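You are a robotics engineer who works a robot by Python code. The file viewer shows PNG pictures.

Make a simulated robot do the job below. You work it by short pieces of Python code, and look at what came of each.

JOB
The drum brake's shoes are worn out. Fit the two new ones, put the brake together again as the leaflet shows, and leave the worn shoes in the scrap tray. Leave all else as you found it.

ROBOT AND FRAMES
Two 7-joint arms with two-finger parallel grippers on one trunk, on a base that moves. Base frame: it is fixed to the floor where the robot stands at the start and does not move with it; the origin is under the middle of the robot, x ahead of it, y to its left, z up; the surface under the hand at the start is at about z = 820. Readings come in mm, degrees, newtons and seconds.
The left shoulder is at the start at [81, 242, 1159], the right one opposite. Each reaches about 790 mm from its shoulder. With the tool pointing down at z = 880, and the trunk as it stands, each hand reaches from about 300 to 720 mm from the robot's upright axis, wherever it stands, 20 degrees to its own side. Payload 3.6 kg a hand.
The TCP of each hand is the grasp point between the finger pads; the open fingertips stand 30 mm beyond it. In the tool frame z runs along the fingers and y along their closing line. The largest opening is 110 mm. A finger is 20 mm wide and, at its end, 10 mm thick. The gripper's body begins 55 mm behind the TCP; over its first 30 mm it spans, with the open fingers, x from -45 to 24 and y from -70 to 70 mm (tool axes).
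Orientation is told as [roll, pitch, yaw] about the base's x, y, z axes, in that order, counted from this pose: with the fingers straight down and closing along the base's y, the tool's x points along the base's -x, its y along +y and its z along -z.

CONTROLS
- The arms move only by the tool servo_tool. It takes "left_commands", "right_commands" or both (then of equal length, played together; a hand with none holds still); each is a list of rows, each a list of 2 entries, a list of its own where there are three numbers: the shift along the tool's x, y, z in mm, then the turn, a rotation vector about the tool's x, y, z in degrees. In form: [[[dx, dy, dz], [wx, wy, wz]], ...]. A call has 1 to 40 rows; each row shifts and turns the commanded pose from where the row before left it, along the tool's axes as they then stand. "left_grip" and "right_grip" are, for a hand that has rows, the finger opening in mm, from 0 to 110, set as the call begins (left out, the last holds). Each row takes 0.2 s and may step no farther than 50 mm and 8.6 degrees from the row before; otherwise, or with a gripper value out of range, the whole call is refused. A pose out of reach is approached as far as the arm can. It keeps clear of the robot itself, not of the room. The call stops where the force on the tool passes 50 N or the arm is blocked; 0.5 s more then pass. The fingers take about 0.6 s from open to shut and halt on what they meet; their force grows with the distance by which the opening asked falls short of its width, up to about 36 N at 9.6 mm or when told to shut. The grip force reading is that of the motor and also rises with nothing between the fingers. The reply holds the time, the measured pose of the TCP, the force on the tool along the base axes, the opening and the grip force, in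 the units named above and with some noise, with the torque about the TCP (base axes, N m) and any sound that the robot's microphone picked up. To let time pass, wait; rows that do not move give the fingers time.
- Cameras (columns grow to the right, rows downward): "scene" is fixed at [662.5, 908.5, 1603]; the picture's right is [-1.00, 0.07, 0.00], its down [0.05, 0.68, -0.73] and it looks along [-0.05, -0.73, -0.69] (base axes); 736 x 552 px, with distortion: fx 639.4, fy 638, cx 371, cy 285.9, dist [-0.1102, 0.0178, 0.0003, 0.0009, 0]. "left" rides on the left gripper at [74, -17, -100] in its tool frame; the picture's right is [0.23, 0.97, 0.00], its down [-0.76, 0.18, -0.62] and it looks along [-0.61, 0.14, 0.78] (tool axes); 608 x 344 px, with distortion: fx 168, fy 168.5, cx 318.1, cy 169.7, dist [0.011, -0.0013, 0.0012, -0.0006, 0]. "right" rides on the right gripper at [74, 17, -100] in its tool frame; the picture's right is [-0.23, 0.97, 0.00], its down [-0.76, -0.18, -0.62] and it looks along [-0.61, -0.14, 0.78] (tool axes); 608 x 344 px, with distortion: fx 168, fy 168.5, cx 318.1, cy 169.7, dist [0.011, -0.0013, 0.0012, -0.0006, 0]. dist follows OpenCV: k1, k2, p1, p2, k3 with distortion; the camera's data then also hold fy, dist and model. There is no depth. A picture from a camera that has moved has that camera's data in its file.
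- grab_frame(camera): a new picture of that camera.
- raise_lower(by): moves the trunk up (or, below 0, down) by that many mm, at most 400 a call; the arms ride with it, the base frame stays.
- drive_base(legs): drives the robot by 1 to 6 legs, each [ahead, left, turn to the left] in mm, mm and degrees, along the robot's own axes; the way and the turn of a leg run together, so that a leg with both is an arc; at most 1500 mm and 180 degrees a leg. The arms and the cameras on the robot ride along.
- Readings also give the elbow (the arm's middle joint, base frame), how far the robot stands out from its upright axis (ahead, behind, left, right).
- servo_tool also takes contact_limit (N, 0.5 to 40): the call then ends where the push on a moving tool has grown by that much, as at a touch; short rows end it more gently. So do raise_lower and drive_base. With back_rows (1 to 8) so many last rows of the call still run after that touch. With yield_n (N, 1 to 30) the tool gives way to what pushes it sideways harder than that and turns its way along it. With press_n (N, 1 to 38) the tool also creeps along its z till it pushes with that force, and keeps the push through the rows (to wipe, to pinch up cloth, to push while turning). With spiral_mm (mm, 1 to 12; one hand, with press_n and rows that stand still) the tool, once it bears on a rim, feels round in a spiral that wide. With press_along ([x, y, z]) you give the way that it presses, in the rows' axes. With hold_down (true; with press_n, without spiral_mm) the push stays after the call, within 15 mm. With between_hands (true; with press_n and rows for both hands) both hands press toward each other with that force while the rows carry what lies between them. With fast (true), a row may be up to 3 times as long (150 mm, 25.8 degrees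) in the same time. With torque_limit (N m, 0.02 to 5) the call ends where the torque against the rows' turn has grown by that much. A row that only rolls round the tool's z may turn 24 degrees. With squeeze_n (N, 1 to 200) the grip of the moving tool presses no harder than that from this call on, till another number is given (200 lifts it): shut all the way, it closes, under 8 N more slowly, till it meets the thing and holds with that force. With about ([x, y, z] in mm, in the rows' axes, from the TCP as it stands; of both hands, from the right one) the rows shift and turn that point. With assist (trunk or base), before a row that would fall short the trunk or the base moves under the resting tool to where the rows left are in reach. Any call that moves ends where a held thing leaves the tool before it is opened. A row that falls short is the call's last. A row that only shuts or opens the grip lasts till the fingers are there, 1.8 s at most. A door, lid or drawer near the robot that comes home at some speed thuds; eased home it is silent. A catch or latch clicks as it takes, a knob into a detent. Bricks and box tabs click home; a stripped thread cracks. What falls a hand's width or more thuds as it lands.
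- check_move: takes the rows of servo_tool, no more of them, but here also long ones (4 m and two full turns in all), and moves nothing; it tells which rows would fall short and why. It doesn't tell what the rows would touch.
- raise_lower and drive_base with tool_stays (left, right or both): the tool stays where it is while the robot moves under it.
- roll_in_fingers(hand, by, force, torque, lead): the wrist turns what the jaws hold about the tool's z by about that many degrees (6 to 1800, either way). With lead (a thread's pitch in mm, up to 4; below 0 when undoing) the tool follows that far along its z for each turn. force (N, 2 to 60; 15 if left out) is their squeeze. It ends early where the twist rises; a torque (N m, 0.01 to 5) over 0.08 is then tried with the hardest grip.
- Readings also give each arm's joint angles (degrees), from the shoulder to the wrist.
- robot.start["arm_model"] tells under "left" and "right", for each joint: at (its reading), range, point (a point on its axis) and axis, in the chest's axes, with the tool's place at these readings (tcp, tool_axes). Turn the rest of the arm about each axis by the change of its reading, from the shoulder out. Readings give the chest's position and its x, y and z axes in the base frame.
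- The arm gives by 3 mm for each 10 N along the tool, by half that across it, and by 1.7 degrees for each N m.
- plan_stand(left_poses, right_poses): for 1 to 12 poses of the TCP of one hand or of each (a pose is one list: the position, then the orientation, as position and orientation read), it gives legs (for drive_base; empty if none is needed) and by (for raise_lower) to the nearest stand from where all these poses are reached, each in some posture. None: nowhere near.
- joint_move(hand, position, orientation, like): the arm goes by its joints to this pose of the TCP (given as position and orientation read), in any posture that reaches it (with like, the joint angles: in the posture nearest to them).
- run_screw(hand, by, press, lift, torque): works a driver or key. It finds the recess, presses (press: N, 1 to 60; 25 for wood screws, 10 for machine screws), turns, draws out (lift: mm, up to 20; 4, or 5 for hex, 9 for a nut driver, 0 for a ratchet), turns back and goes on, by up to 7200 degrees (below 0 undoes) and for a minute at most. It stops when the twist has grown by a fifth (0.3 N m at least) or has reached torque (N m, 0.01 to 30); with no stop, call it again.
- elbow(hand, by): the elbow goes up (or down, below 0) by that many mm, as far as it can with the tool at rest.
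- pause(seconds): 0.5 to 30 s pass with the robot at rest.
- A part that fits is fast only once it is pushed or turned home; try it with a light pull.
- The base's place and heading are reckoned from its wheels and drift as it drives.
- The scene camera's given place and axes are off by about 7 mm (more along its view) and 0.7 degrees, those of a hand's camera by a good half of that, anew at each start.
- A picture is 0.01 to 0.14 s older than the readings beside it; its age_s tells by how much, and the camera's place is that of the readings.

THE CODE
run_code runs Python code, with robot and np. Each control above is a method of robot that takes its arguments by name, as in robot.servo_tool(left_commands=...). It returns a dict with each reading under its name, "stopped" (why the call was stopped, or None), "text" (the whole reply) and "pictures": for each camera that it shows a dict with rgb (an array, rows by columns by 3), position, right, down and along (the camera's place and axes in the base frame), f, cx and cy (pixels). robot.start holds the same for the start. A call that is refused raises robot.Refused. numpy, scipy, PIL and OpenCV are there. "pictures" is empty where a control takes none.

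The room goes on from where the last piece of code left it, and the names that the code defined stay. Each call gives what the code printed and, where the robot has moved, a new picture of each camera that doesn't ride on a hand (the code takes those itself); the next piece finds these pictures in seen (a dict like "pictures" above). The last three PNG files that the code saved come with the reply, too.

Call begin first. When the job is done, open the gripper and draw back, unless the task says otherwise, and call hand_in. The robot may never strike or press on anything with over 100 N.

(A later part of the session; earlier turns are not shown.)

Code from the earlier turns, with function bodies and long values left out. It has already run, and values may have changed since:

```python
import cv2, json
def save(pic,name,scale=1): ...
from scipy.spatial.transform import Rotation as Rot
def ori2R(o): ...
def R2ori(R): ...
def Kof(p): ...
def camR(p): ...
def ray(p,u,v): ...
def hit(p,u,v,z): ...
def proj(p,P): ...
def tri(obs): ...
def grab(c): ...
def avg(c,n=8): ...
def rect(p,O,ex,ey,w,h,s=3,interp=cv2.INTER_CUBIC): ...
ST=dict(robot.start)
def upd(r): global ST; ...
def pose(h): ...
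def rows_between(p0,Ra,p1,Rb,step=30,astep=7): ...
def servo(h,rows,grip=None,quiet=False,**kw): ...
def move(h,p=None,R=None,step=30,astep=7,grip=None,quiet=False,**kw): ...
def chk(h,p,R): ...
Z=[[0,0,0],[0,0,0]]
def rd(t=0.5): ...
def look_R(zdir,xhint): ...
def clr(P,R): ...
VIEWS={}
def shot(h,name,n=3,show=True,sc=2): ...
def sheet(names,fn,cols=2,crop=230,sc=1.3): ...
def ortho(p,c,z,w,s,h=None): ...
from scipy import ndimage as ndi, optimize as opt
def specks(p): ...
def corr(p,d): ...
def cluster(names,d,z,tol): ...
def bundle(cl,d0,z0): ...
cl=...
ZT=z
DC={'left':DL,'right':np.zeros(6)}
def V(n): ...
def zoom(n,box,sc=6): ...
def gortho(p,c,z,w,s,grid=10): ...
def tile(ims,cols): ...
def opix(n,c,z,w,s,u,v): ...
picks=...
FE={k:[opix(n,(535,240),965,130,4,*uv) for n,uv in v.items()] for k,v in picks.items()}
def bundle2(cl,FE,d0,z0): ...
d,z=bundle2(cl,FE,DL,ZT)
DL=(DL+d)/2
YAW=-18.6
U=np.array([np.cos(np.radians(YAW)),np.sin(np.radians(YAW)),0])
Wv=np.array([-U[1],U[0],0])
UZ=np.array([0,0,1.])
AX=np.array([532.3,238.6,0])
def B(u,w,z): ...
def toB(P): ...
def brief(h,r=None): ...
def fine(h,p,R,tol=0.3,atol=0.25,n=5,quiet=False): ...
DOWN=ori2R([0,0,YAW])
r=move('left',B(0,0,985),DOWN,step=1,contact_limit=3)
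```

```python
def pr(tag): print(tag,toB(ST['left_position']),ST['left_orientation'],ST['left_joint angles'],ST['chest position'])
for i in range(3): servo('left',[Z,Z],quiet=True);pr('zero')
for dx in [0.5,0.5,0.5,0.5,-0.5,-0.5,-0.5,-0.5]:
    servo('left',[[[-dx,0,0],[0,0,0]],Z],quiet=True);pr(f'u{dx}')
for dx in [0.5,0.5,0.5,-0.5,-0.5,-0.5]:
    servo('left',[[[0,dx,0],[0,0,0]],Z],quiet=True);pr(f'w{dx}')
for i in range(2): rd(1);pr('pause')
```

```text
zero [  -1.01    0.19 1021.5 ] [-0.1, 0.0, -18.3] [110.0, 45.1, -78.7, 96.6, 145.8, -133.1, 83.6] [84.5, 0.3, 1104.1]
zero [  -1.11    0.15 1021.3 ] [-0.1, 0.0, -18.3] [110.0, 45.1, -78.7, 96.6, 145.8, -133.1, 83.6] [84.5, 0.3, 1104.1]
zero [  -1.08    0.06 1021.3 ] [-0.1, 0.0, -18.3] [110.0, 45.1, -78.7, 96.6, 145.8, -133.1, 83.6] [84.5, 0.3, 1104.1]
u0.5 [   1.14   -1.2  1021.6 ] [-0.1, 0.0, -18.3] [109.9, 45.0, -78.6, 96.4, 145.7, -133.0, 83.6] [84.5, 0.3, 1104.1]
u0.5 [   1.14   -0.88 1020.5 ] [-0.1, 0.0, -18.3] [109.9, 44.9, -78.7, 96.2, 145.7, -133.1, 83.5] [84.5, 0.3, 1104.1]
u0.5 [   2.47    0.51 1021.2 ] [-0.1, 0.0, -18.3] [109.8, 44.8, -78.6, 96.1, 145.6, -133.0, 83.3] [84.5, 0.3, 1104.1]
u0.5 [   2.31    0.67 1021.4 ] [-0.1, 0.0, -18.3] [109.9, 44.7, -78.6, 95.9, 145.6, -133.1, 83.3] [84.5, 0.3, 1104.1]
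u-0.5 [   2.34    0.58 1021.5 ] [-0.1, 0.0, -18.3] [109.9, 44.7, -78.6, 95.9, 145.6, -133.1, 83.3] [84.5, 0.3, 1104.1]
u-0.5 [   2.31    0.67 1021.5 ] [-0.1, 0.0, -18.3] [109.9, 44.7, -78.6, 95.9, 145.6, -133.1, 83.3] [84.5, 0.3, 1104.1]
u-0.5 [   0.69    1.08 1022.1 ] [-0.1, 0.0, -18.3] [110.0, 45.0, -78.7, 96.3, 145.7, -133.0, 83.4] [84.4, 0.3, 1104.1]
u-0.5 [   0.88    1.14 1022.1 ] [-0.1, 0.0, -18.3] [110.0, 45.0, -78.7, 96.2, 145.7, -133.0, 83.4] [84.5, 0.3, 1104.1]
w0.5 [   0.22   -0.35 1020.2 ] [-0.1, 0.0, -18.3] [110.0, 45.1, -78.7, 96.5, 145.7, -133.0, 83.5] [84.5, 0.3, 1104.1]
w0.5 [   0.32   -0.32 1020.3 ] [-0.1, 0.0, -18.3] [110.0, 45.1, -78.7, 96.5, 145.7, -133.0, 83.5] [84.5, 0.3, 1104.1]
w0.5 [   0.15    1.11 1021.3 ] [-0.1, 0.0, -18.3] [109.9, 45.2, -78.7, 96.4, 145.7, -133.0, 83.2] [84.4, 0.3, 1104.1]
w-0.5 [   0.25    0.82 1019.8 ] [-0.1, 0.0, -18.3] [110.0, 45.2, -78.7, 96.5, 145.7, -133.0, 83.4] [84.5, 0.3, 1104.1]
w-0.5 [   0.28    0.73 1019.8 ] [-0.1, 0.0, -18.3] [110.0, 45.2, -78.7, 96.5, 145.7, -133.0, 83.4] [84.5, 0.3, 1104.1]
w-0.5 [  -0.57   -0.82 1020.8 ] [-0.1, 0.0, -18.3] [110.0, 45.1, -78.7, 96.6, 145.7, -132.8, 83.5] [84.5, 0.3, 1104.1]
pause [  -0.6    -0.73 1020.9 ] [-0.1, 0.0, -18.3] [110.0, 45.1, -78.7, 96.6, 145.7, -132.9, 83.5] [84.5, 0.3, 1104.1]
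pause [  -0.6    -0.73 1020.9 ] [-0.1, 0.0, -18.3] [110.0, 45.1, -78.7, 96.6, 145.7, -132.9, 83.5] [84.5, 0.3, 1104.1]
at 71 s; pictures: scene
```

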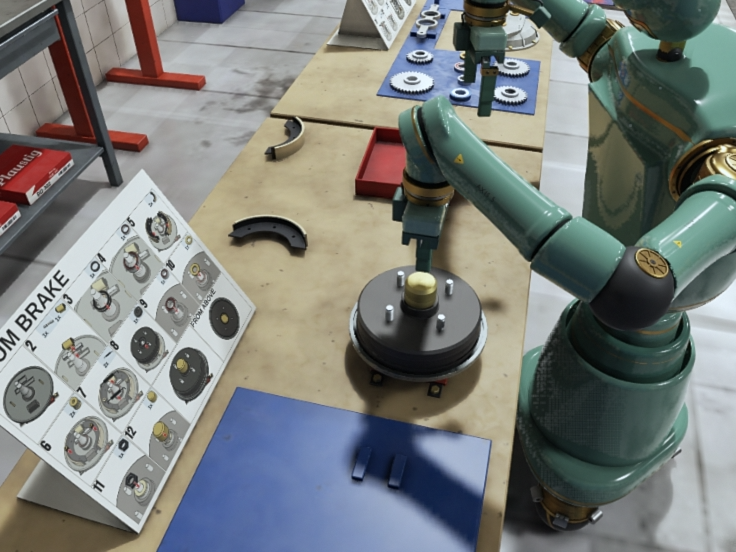

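```python
CMD={h:list(pose(h)) for h in('left','right')}
CMD['left']=[B(-0.1,0.1,1021.1),ori2R([0,0,-18.4])]
def sync(h): CMD[h]=list(pose(h))
def servo(h,rows,grip=None,quiet=False,blend=0.25,**kw):
    r=None
    for i in range(0,len(rows),40):
        ch=rows[i:i+40];a={h+'_commands':ch}
        if grip is not None:a[h+'_grip']=grip
        p,R=CMD[h];p=p.copy();R=R.copy();path=[(p.copy(),R.copy())]
        for s,w in ch:
            p=p+R@np.array(s,float);R=R@Rot.from_rotvec(np.radians(w)).as_matrix();path.append((p.copy(),R.copy()))
        r=upd(robot.servo_tool(**a,**kw))
        pm,Rm=pose(h);short=any('out of reach' in k for k in r)
        if any(k in kw for k in('yield_n','press_n','about','back_rows','assist')) : CMD[h]=[pm,Rm]
        elif r['stopped']:
            best=None
            for (pa,Ra),(pb,Rb) in zip(path[:-1],path[1:]):
                dv=pb-pa;t=np.clip((pm-pa)@dv/(dv@dv),0,1) if dv@dv>1e-9 else 0
                q=pa+t*dv;c=np.linalg.norm(q-pm)+np.degrees(np.linalg.norm(Rot.from_matrix(Ra.T@Rm).as_rotvec()))
                if best is None or c<best[0]:best=(c,q,Ra)
            CMD[h]=[best[1],best[2]] if best[0]<4 else [pm,Rm]
        else:
            F=np.linalg.norm(ST[h+'_ft_force'])
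            if F<2.5 and blend and not short:
                big=np.linalg.norm(pm-p)>3.0
                k=0.7 if big else blend
                p=p+k*(pm-p);R=R@Rot.from_rotvec(blend*Rot.from_matrix(R.T@Rm).as_rotvec()).as_matrix()
            CMD[h]=[p,R]
            if short: print('SHORT',[r[k] for k in r if 'out of reach' in k],'cmd',p,'meas',pm)
        if r['stopped']:break
    if not quiet or r['stopped']: brief(h,r)
    return r
def move(h,p=None,R=None,step=30,astep=7,grip=None,quiet=False,tail=0,**kw):
    p0,Ra=CMD[h]
    p=p0 if p is None else np.array(p,float)
    if R is None:R=Ra
    R=np.array(R,float)
    if R.shape==(3,):R=ori2R(R)
    return servo(h,rows_between(p0,Ra,p,R,step,astep)+[Z]*tail,grip,quiet,**kw)
def rel(h,dv,**kw): return move(h,CMD[h][0]+np.array(dv,float),**kw)
def grip(h,g,n=3,**kw): return servo(h,[Z]*n,grip=g,blend=0,**kw)
def settle(h,p,R,tol=0.5,n=10,quiet=False):
    # jiggle by 1.5 mm up and down until the measured xy is within tol
    p=np.array(p,float)
    r=move(h,p,R,quiet=True)
    for i in range(n):
        if np.linalg.norm((pose(h)[0]-p)[:2])<tol or r['stopped']:break
        r=move(h,p+[0,0,1.5*((i+1)%2)],R,quiet=True)
    if not quiet:brief(h,r)
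    return r
move('left',B(0,0,1010),DOWN,grip=75,tail=2)
shot('left','a1',show=False)
move('left',B(0,0,970),DOWN,step=5,contact_limit=5)
settle('left',B(0,0,970),DOWN)
shot('left','a2')
```

```text
left p=[ 532.3  238.7 1008.9] B=[-0.   0.1] o=[ -0.2  -0.4 -18.9] F=[ 0.   0.1 -0.1] T=[-0.01, 0.0, 0.01] gap=75.4 gf=0.1 t=71.7 |left_mean force: [-0.05, -0.25, 0.23] |right_mean force: [0.28, -0.49, -0.21]
left p=[532.2 236.6 970.3] B=[ 0.5 -1.9] o=[ -0.2  -0.4 -18.8] F=[ 0.  -0.6 -0.5] T=[0.01, -0.01, 0.03] gap=75.4 gf=0.2 t=74.2
left p=[532.2 238.5 968.6] B=[-0.1 -0.1] o=[ -0.1  -0.1 -18.5] F=[-0.5  1.   0.6] T=[0.03, -0.01, 0.0] gap=75.4 gf=0.1 t=80.5
at 81 s; pictures: scene, a2.png
```

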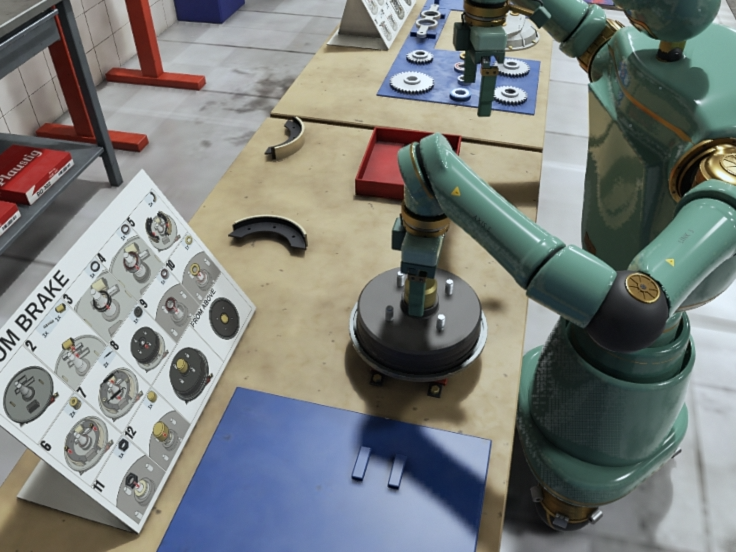

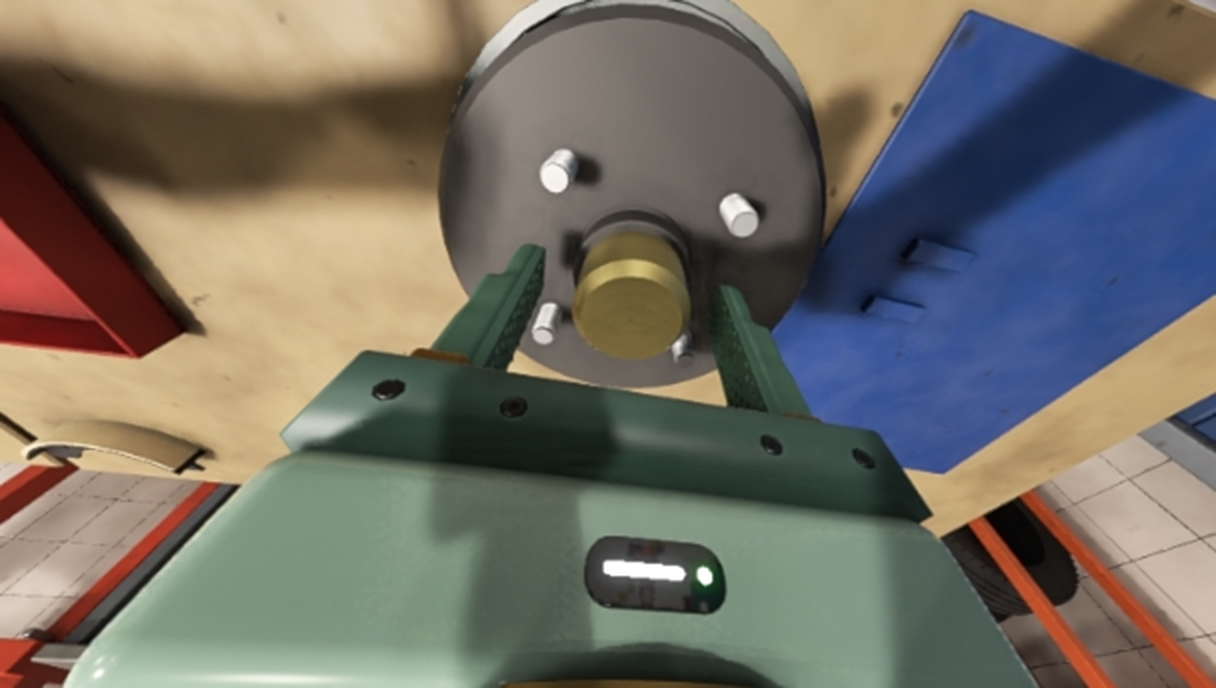

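```python
grip('left',0,n=6)
CAP_GRASP=pose('left')
for i in range(8):
    r=rel('left',[0,0,2],step=1,blend=0,tail=1)
    if r['stopped']:break
```

```text
left p=[532.1 238.9 969.1] B=[-0.3  0.2] o=[  0.1   0.  -18.5] F=[1.5 3.3 1.8] T=[0.01, -0.03, 0.01] gap=46.5 gf=36.2 t=82.6 |left_mean force: [0.91, 1.85, 1.01] |right_mean force: [0.21, -0.14, -0.08]
left p=[532.1 238.9 969.2] B=[-0.3  0.2] o=[  0.    0.  -18.5] F=[ 1.3  3.1 -3.3] T=[0.0, -0.07, -0.01] gap=46.5 gf=35.9 t=83.3
left p=[532.2 238.  974.5] B=[ 0.1 -0.6] o=[  0.    0.  -18.5] F=[-0.8 -0.4 -0.3] T=[0.0, 0.01, 0.03] gap=46.5 gf=36.1 t=84.2 |heard: pop
left p=[532.4 238.7 974.6] B=[0.1 0.1] o=[  0.    0.1 -18.5] F=[-0.6 -0.4 -0.7] T=[0.03, 0.03, 0.02] gap=46.5 gf=35.8 t=84.9
left p=[531.7 239.  976.8] B=[-0.7  0.2] o=[  0.    0.  -18.5] F=[ 0.3  0.2 -0.9] T=[-0.01, 0.02, 0.01] gap=46.5 gf=36.0 t=85.6
left p=[532.1 238.2 980.9] B=[-0.1 -0.4] o=[  0.1   0.  -18.5] F=[-0.1  1.4  0. ] T=[-0.03, 0.01, -0.02] gap=46.5 gf=35.8 t=86.4
left p=[532.  237.4 981.1] B=[ 0.1 -1.2] o=[  0.    0.  -18.5] F=[ 0.6 -0.5 -1.5] T=[-0.04, -0.01, -0.02] gap=46.5 gf=35.6 t=87.1
left p=[531.  240.2 984. ] B=[-1.7  1.1] o=[  0.    0.  -18.5] F=[-1.   0.6 -0.7] T=[-0.02, -0.01, 0.01] gap=46.5 gf=36.0 t=87.8
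left p=[532.1 237.9 985.4] B=[ 0.  -0.7] o=[  0.    0.  -18.5] F=[-0.2  0.3 -0.8] T=[0.0, 0.02, 0.02] gap=46.5 gf=36.6 t=88.6
at 89 s; pictures: scene
```

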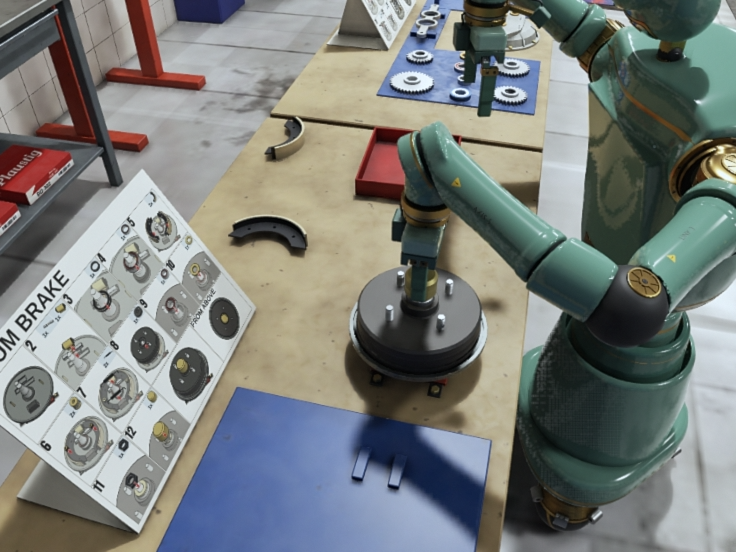

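```python
move('left',B(0,0,1040),DOWN,step=10)
shot('left','a3',show=False)
move('left',B(-98,190,1040),DOWN,quiet=True)
move('left',B(-98,190,890),DOWN,step=20)
r=move('left',B(-98,190,855),DOWN,step=1.5,contact_limit=3)
shot('left','a4',show=False)
sheet(['a3','a4'],'sheet.png',cols=1,sc=2)
```

```text
left p=[ 532.4  238.  1039.3] B=[ 0.3 -0.5] o=[  0.1   0.  -18.5] F=[ 0.2 -0.2  0.3] T=[-0.02, 0.0, -0.04] gap=46.5 gf=35.6 t=90.2
left p=[499.4 449.9 890. ] B=[-98.6 189.8] o=[  0.1   0.  -18.5] F=[-0.4 -0.4 -0.4] T=[-0.03, 0.0, 0.0] gap=46.5 gf=36.0 t=94.9
left p=[498.5 451.8 861.5] B=[-100.   191.3] o=[  0.    0.  -18.5] F=[-0.2 -0.4 -0.9] T=[0.01, 0.01, 0.02] gap=46.5 gf=35.5 t=99.7 STOP:stopped in row 22 (left hand): the force on the tool changed by as much as was asked; the commanded pose now l
at 100 s; pictures: scene, sheet.png
```

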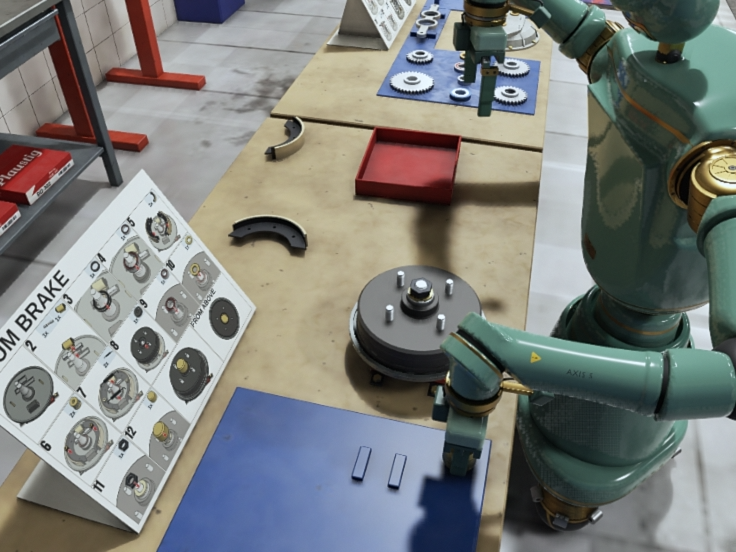

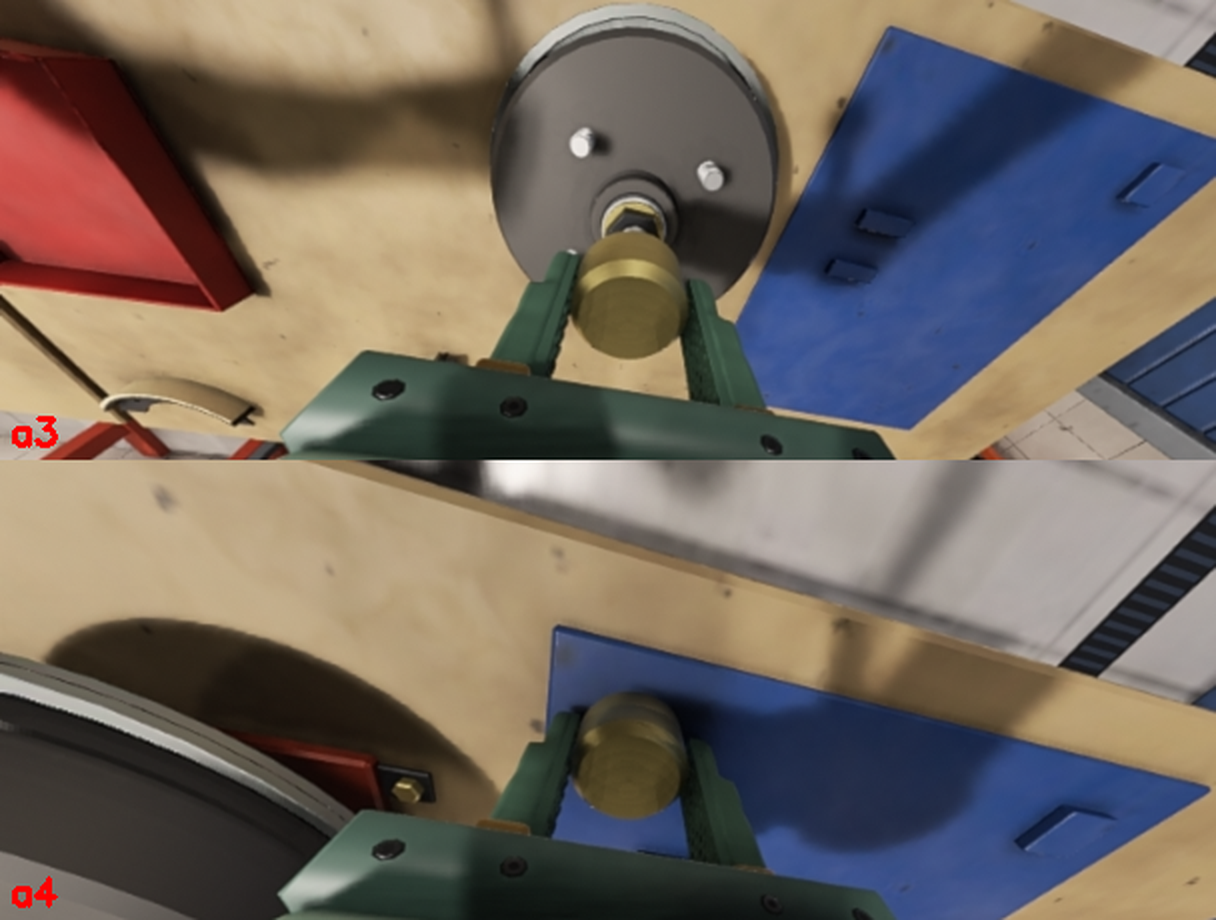

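```python
rel('left',[0,0,-1.0],blend=0,tail=2)
grip('left',65,n=4)
PL={'cap':pose('left')}
rel('left',[0,0,60],step=15,quiet=True)
move('left',B(-98,190,1020),DOWN,quiet=True)
move('left',B(35,0,1020),DOWN,quiet=True,grip=80)
move('left',B(35,0,995),DOWN);shot('left','n1',show=False)
R2=ori2R([0,0,YAW-90])
move('left',B(0,-20,995),R2);shot('left','n2',show=False)
move('left',B(0,25,995),R2);shot('left','n3',show=False)
save(tile([gortho(V(n),AX,950,80,6) for n in ['n1','n2','n3']],3),'o.png')
sheet(['n1','n2','n3'],'sheet.png',cols=1,sc=2,crop=200)
```

```text
left p=[498.5 451.3 861.3] B=[-99.9 190.8] o=[  0.    0.  -18.5] F=[0.8 0.4 1.6] T=[-0.04, -0.01, -0.03] gap=46.5 gf=36.1 t=100.9 |left_mean force: [-0.15, 0.32, 1.36] |right_mean force: [-0.15, 0.28, 0.3]
left p=[499.2 450.7 861.2] B=[-99.  190.5] o=[  0.    0.  -18.5] F=[-0.2  0.8  0. ] T=[0.01, -0.02, 0.0] gap=65.0 gf=0.0 t=102.1 |left_mean force: [0.0, 0.21, 0.39] |right_mean force: [-0.12, -0.28, -0.1]
left p=[565.6 229.3 994.3] B=[34.5  1.8] o=[  0.    0.  -18.5] F=[ 0.1 -0.6  0. ] T=[0.01, -0.03, -0.02] gap=79.7 gf=0.0 t=107.7
left p=[525.4 219.  994.5] B=[ -0.3 -20.8] o=[   0.2    0.1 -108.9] F=[-0.1  0.1 -0.6] T=[-0.01, 0.04, -0.02] gap=79.7 gf=0.1 t=111.2
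left p=[539.3 261.4 995.3] B=[-0.6 23.8] o=[   0.     0.  -108.7] F=[-0.7  0.4 -0.5] T=[-0.02, -0.01, 0.02] gap=79.7 gf=0.0 t=112.6
at 113 s; pictures: scene, o.png, sheet.png
```

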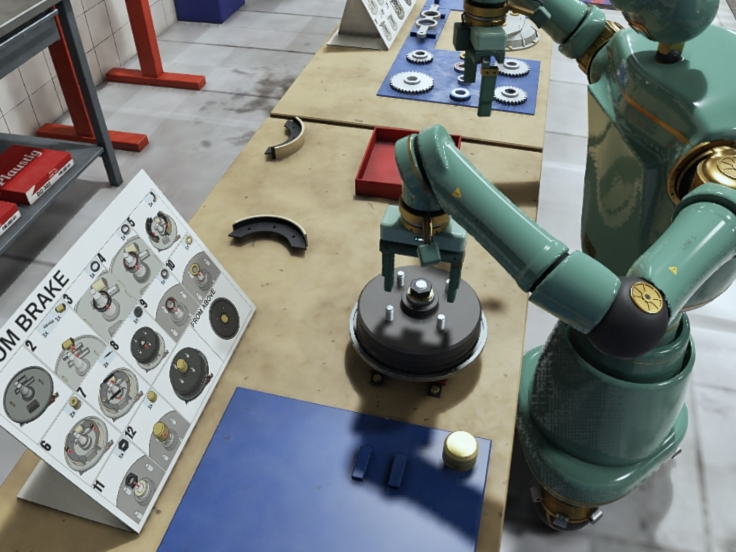

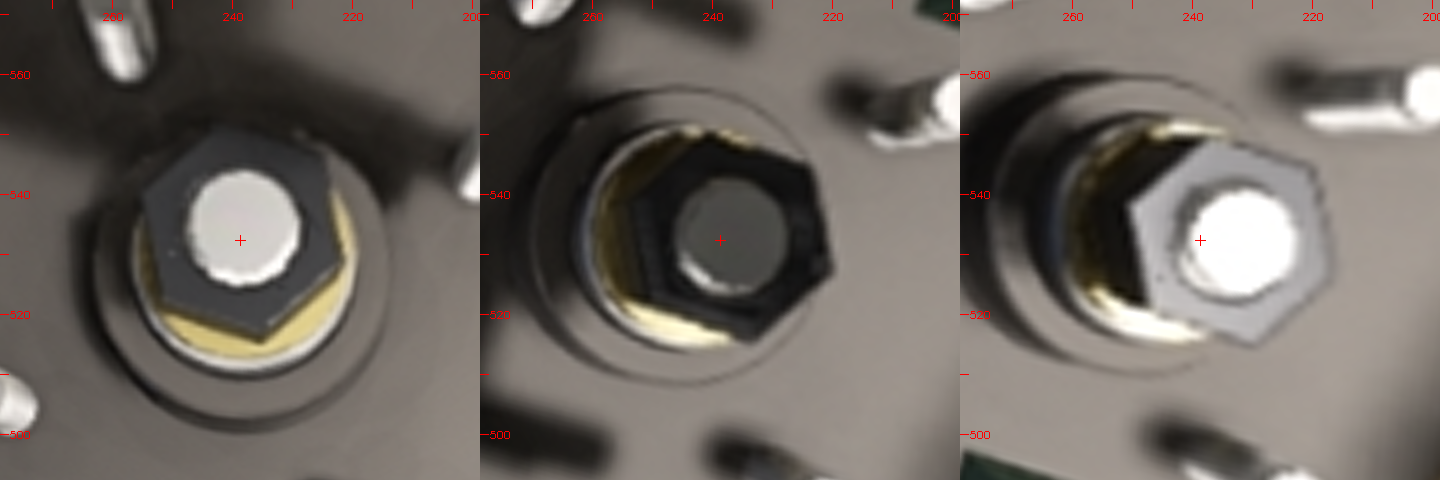

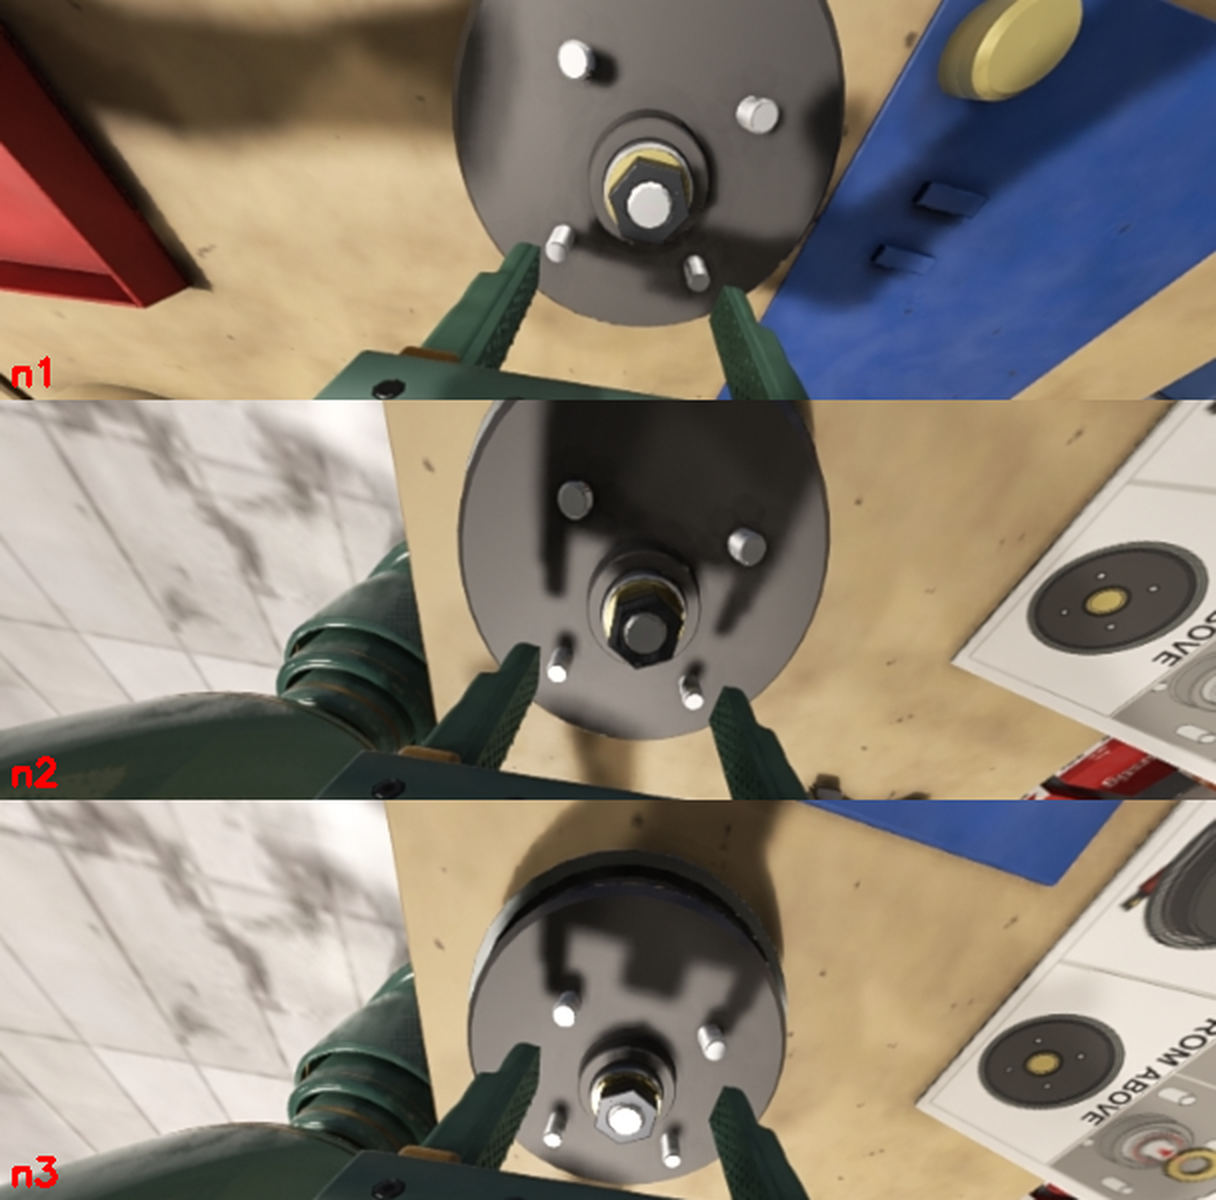

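```python
def bortho(p,c,z,w,s,grid=10,h=None,gain=1.0):
    # bench frame: up=+u, left=+w ; c=(u,w)
    h=h or w
    im=rect(p,B(c[0]+h/2,c[1]+w/2,z),-Wv,-U,w,h,s).copy()
    if gain!=1: im=(255*(im/255.)**(1/gain)).astype(np.uint8)
    for k in np.arange(np.ceil((c[0]-h/2)/grid)*grid,c[0]+h/2,grid):
        v=int(round((c[0]+h/2-k)*s));cv2.line(im,(0,v),(8,v),(255,0,0),1)
        if k%(2*grid)==0 or s*grid>45:cv2.putText(im,str(int(k)),(9,v+4),0,0.4,(255,0,0),1)
    for k in np.arange(np.ceil((c[1]-w/2)/grid)*grid,c[1]+w/2,grid):
        u=int(round((c[1]+w/2-k)*s));cv2.line(im,(u,0),(u,8),(255,0,0),1)
        if k%(2*grid)==0 or s*grid>45:cv2.putText(im,str(int(k)),(u-10,20),0,0.4,(255,0,0),1)
    cv2.drawMarker(im,(int(w*s/2),int(h*s/2)),(255,0,0),cv2.MARKER_CROSS,10,1)
    return im
def tri_o(picks,c,z,w,s):
    return tri([(V(n),*opix(n,c,z,w,s,*uv)[1:]) for n,uv in picks.items()])
for nm,pk in dict(spin=dict(n1=(245,228),n2=(253,235),n3=(284,241)),c1=dict(n1=(265,342),n2=(274,343),n3=(295,346)),c2=dict(n1=(344,261),n2=(353,270),n3=(376,268)),c3=dict(n1=(142,203),n3=(168,208)),c4=dict(n1=(162,302),n3=(187,307))).items():
    P,er=tri_o(pk,AX,950,80,6);print(nm,P,toB(P),er)
def circ(im,p,c,r,z,box,sc,col=(255,0,0)):
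    a=np.linspace(0,2*np.pi,60,endpoint=False)
    uv=proj(p,[B(c[0]+r*np.cos(t),c[1]+r*np.sin(t),z) for t in a])
    for u,v in uv: cv2.circle(im,(int(round((u-box[0]+0.5)*sc-0.5)),int(round((v-box[1]+0.5)*sc-0.5))),1,col,-1)
# a low side view for the heights
Rs=ori2R([0,-35,YAW-90])
move('left',B(0,50,1020),ori2R([0,0,YAW-90]),quiet=True)
move('left',B(0,50,1005),Rs);shot('left','n4',show=False)
def side(p,c,az,w,zr,s,gain=1.0):
    # vertical plane through c, picture right = direction az (bench deg)
    ex=U*np.cos(np.radians(az))+Wv*np.sin(np.radians(az))
    im=rect(p,B(c[0],c[1],zr[1])-ex*w/2,ex,-UZ,w,zr[1]-zr[0],s).copy()
    if gain!=1: im=(255*(im/255.)**(1/gain)).astype(np.uint8)
    for k in range(int(np.ceil(zr[0]/5)*5),int(zr[1]),5):
        v=int(round((zr[1]-k)*s));cv2.line(im,(0,v),(10,v),(255,0,0),1);cv2.putText(im,str(k),(11,v+4),0,0.4,(255,0,0),1)
    for k in range(-int(w/2/10)*10,int(w/2)+1,10):
        u=int(round((k+w/2)*s));cv2.line(im,(u,0),(u,8),(255,0,0),1);cv2.putText(im,str(k),(u-8,20),0,0.4,(255,0,0),1)
    return im
print(toB(V('n4')['position']))
save(side(V('n4'),(0,0),0,100,(895,985),10,1.5),'o.png');save(VIEWS['n4'],'n4.png',2)
```

```text
spin [532.79 237.95 957.48] [  0.67  -0.46 957.48] [1.0, 1.6, 1.2]
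c1 [515.38 234.32 955.2 ] [-14.67  -9.46 955.2 ] [1.5, 0.9, 1.0]
c2 [527.8  221.88 956.01] [  1.07 -17.29 956.01] [0.8, 0.9, 1.0]
c3 [537.42 254.   955.17] [ -0.06  16.23 955.17] [0.9, 0.7]
c4 [521.48 250.8  955.  ] [-14.14   8.11 955.  ] [1.0, 0.7]
left p=[ 549.3  285.2 1005.5] B=[ 1.2 49.6] o=[  -0.1  -34.9 -108.7] F=[ 0.3 -0.6  0.1] T=[-0.01, -0.01, 0.0] gap=79.7 gf=0.0 t=115.5
[ -13.26  169.79 1048.19]
at 116 s; pictures: scene, o.png, n4.png
```

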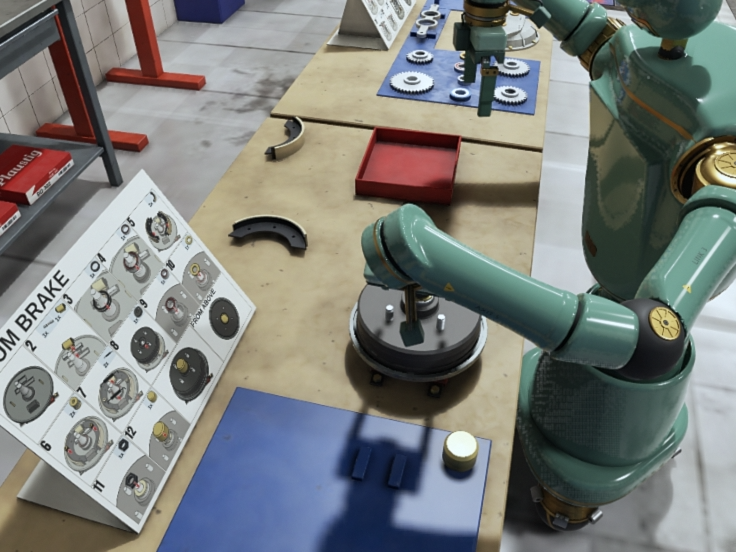

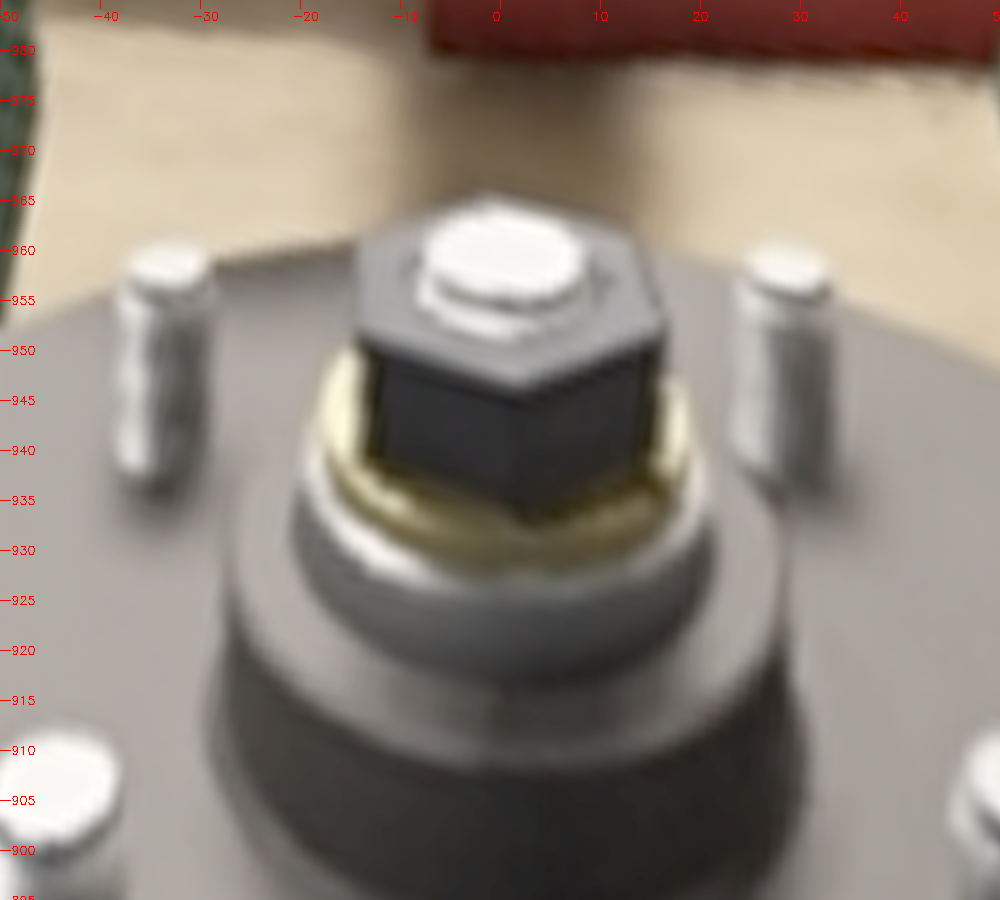

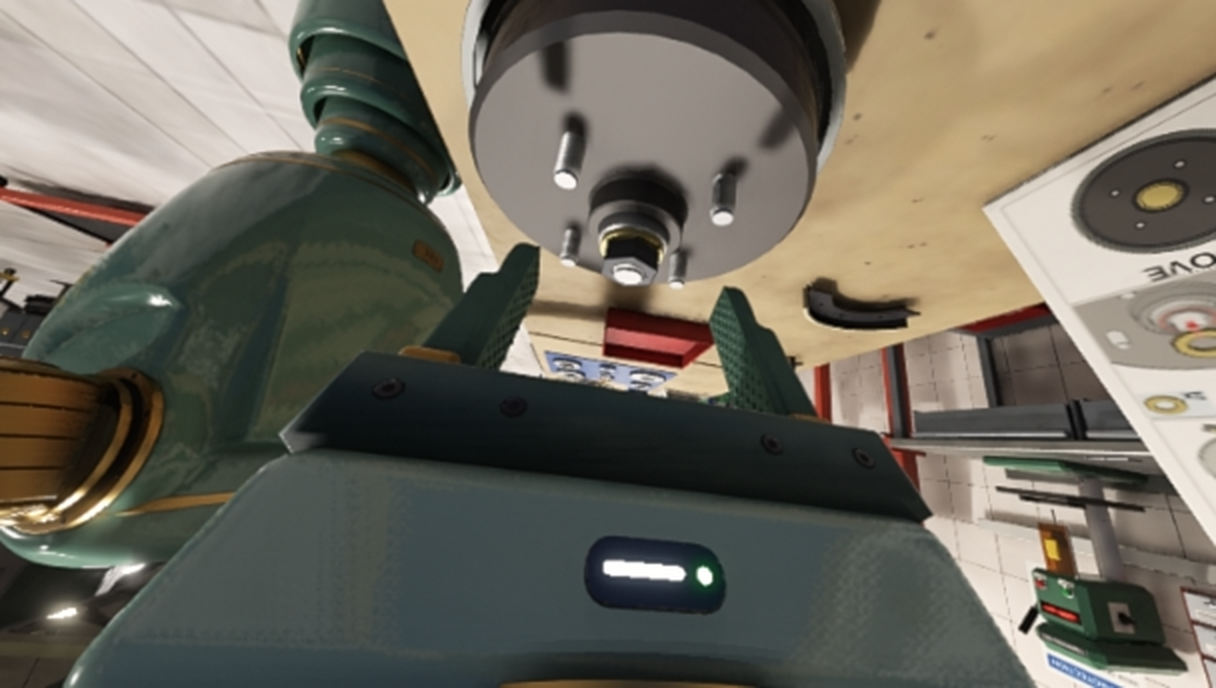

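```python
RN=ori2R([0,0,12.0])
move('left',B(0,50,1025),Rs,quiet=True)
move('left',B(0,0,1020),RN,grip=48)
move('left',B(0,0,977),RN,step=5,contact_limit=5)
settle('left',B(0,0,976.5),RN)
grip('left',0,n=6)
NUT_GRASP=pose('left')
shot('left','n5',show=False)
for i in range(4):
    r=rel('left',[0,0,1.2],blend=0,tail=2)
    if r['stopped'] or ST['left_ft_force'][2]<-12:break
save(zoom('n5',(260,90,380,190),8),'o.png')
```

```text
left p=[ 531.1  237.6 1018.8] B=[-0.8 -1.3] o=[ 0.2  0.4 12. ] F=[-0.7 -0.6  0.4] T=[-0.01, 0.02, 0.01] gap=47.8 gf=0.0 t=120.6
left p=[531.6 237.4 978.3] B=[-0.3 -1.4] o=[ 0.1  0.2 11.8] F=[0.  0.3 0. ] T=[0.01, 0.02, -0.03] gap=47.8 gf=0.0 t=122.7
left p=[532.3 238.6 978.1] B=[0. 0.] o=[-0.1  0.  12.2] F=[-0.9 -0.5 -0.4] T=[0.02, -0.01, 0.03] gap=47.8 gf=0.1 t=125.2
left p=[532.1 238.5 978.3] B=[-0.2 -0.2] o=[-0.1  0.1 12.2] F=[ 1.7 -0.4  2.5] T=[-0.06, -0.02, -0.01] gap=33.3 gf=35.8 t=126.8 |left_mean force: [1.16, -0.54, 1.21] |right_mean force: [-0.04, -0.2, 0.16]
left p=[532.1 238.5 978.3] B=[-0.2 -0.2] o=[-0.1  0.1 12.2] F=[ 1.4 -0.5 -3.8] T=[-0.03, -0.08, 0.02] gap=33.3 gf=35.8 t=128.0 |left_mean force: [1.69, -0.81, -2.86] |right_mean force: [0.12, -0.3, 0.07]
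left p=[532.2 238.5 978.3] B=[-0.1 -0.1] o=[-0.1  0.1 12.2] F=[-0.2 -1.  -6.7] T=[-0.02, -0.01, 0.01] gap=33.3 gf=35.6 t=128.7 |left_mean force: [0.75, -1.31, -6.4] |right_mean force: [-0.1, -0.18, 0.0]
left p=[532.2 238.5 978.3] B=[-0.1 -0.1] o=[-0.1  0.1 12.2] F=[-0.4 -1.4 -9.5] T=[-0.02, -0.04, 0.01] gap=33.3 gf=35.7 t=129.4 |left_mean force: [-0.42, -2.11, -9.8] |right_mean force: [-0.16, 0.08, -0.27]
left p=[532.2 238.5 978.3] B=[-0.1 -0.1] o=[ 0.   0.2 12.1] F=[ -1.5  -2.4 -12.7] T=[0.0, -0.04, -0.02] gap=33.3 gf=35.9 t=130.1 |left_mean force: [-0.7, -1.61, -13.11] |right_mean force: [-0.1, -0.36, -0.29]
at 130 s; pictures: scene, o.png
```

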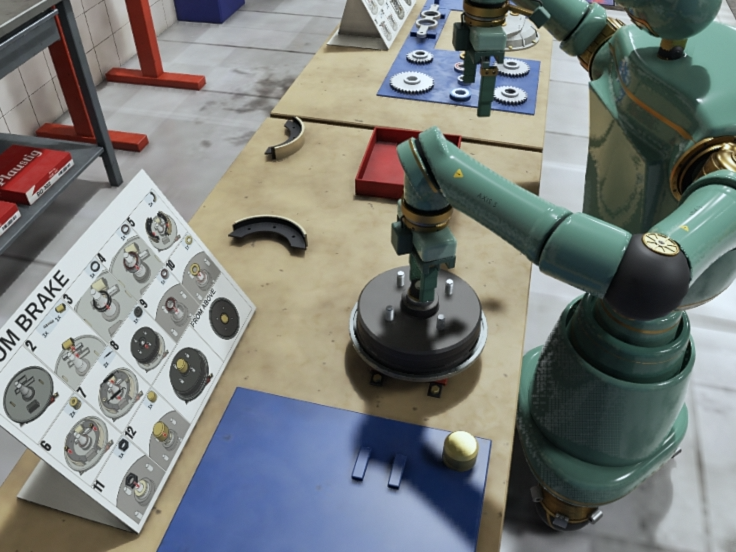

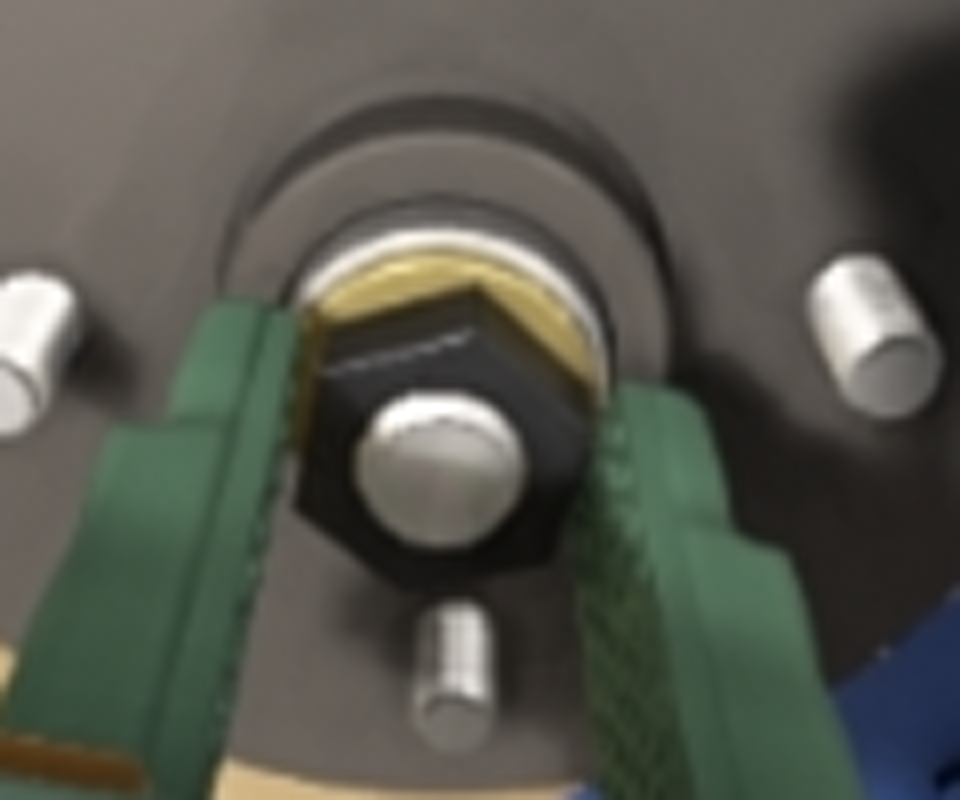

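```python
rel('left',[0,0,-3.6],blend=0,tail=2)
for i in range(6):
    r=servo('left',[[[0,0,0],[0,0,-3]]]*4+[Z,Z],blend=0,torque_limit=1.0)
    if r['stopped']:break
shot('left','n6',show=False)
save(zoom('n6',(260,90,380,190),8),'o.png')
```

```text
left p=[532.2 238.5 978.3] B=[-0.1 -0.1] o=[ 0.   0.1 12.1] F=[ 0.  -0.7 -5.1] T=[0.01, 0.0, 0.01] gap=33.3 gf=35.8 t=130.8 |left_mean force: [-0.65, -0.96, -5.25] |right_mean force: [0.24, 0.06, -0.42]
left p=[532.2 238.3 978.3] B=[ 0.  -0.3] o=[ 0.1  0.3 23.2] F=[ 0.5 -1.9 -3.2] T=[0.02, -0.05, -0.24] gap=33.3 gf=35.8 t=132.1 |left_mean force: [1.01, -1.34, -3.71] |right_mean force: [0.21, 0.2, 0.19]
left p=[532.4 238.1 978.4] B=[ 0.3 -0.4] o=[ 0.1  0.3 35.6] F=[ 0.6 -0.8 -3.1] T=[-0.04, -0.03, -0.08] gap=33.3 gf=35.5 t=133.4 |left_mean force: [0.31, -1.14, -3.79] |right_mean force: [0.02, 0.23, -0.05]
left p=[531.6 238.1 979.6] B=[-0.5 -0.7] o=[ 0.1  0.2 47.8] F=[ 0.9 -0.8 -3.2] T=[0.01, -0.06, -0.06] gap=33.3 gf=35.4 t=134.7 |left_mean force: [0.38, -1.24, -3.7] |right_mean force: [-0.11, 0.12, 0.32]
left p=[531.8 238.  979.7] B=[-0.3 -0.7] o=[ 0.2  0.2 59.7] F=[ 0.8 -1.2 -4.3] T=[0.03, -0.05, -0.02] gap=33.3 gf=36.1 t=136.0 |left_mean force: [0.95, -1.92, -3.89] |right_mean force: [-0.14, 0.37, 0.49]
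left p=[532.  238.  979.7] B=[-0.1 -0.7] o=[-0.1  0.2 72.1] F=[ 4.  -4.4 -4.8] T=[0.02, -0.01, 0.01] gap=33.3 gf=36.0 t=137.4 |left_mean force: [3.48, -3.8, -3.95] |right_mean force: [0.18, 0.15, -0.29]
left p=[532.9 238.5 977.7] B=[0.6 0.1] o=[ 0.   0.3 83.9] F=[ 3.5 -2.2 -0.6] T=[-0.01, -0.03, -0.05] gap=33.3 gf=36.1 t=138.7 |left_mean force: [4.15, -2.88, -1.63] |right_mean force: [0.24, -0.5, -0.1]
at 139 s; pictures: scene, o.png
```

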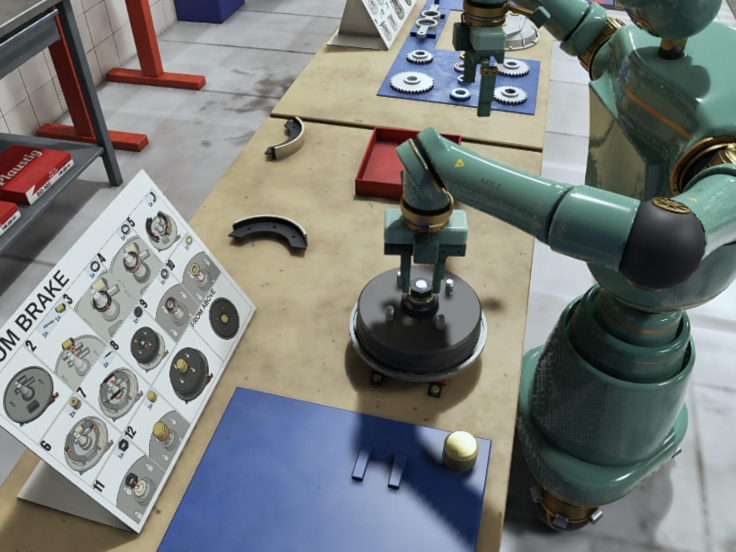

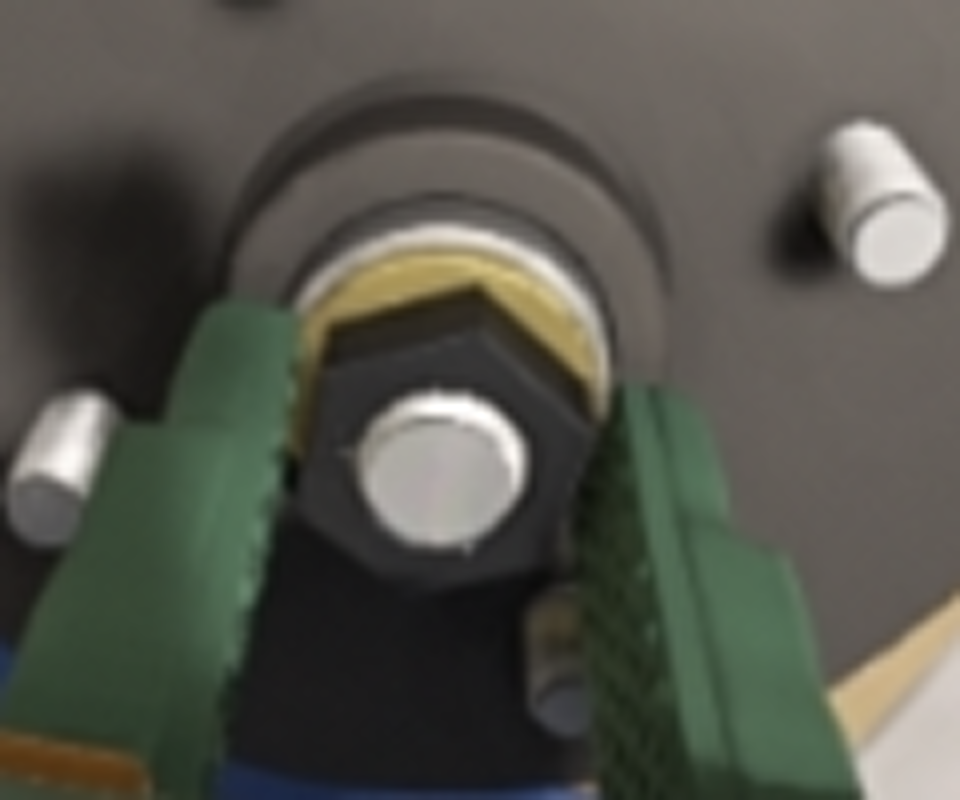

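```python
r=upd(robot.roll_in_fingers(hand='left',by=-360,force=20,lead=-1.5));print(r['text']);sync('left')
shot('left','n7',show=False)
save(zoom('n7',(260,90,380,190),8),'o.png')
```

```text
t: 169.5
left_position: [532.1, 239.4, 982.0]
left_orientation: [-0.1, 0.4, 84.5]
left_ft_force: [0.4, -1.2, -1.1]
left_mean force: [0.01, -0.01, -0.54]
left_torque: [-0.01, -0.01, 0.01]
left_finger_gap: 51.8
left_grasp_force: 0.1
left_joint angles: [131.8, 43.2, -117.3, 98.5, 139.0, -96.4, 162.4]
left_elbow: [320.4, 437.5, 1209.4]
right_position: [409.5, -48.9, 1135.4]
right_orientation: [0.0, 0.1, 0.0]
right_ft_force: [-0.4, 0.2, 0.7]
right_mean force: [-0.06, -0.07, 0.02]
right_torque: [-0.01, 0.04, 0.0]
right_finger_gap: 110.0
right_grasp_force: 0.0
right_joint angles: [134.5, 21.0, -84.4, 101.3, -100.7, 124.0, -138.6]
right_elbow: [356.2, -327.1, 1261.5]
trunk travel left (down, up): [-220.0, 543.0]
robot x, y, heading: [-0.5, 0.9, -0.0]
stands out: [591.0, 270.0, 513.0, 384.0]
chest position: [82.0, 1.1, 1107.3]
chest axes: [[0.9735, 0.0, -0.2287], [0.0, 1.0, -0.0001], [0.2287, 0.0001, 0.9735]]
fingers rolled: -360.0
strokes: 3
at 170 s; pictures: scene, o.png
```

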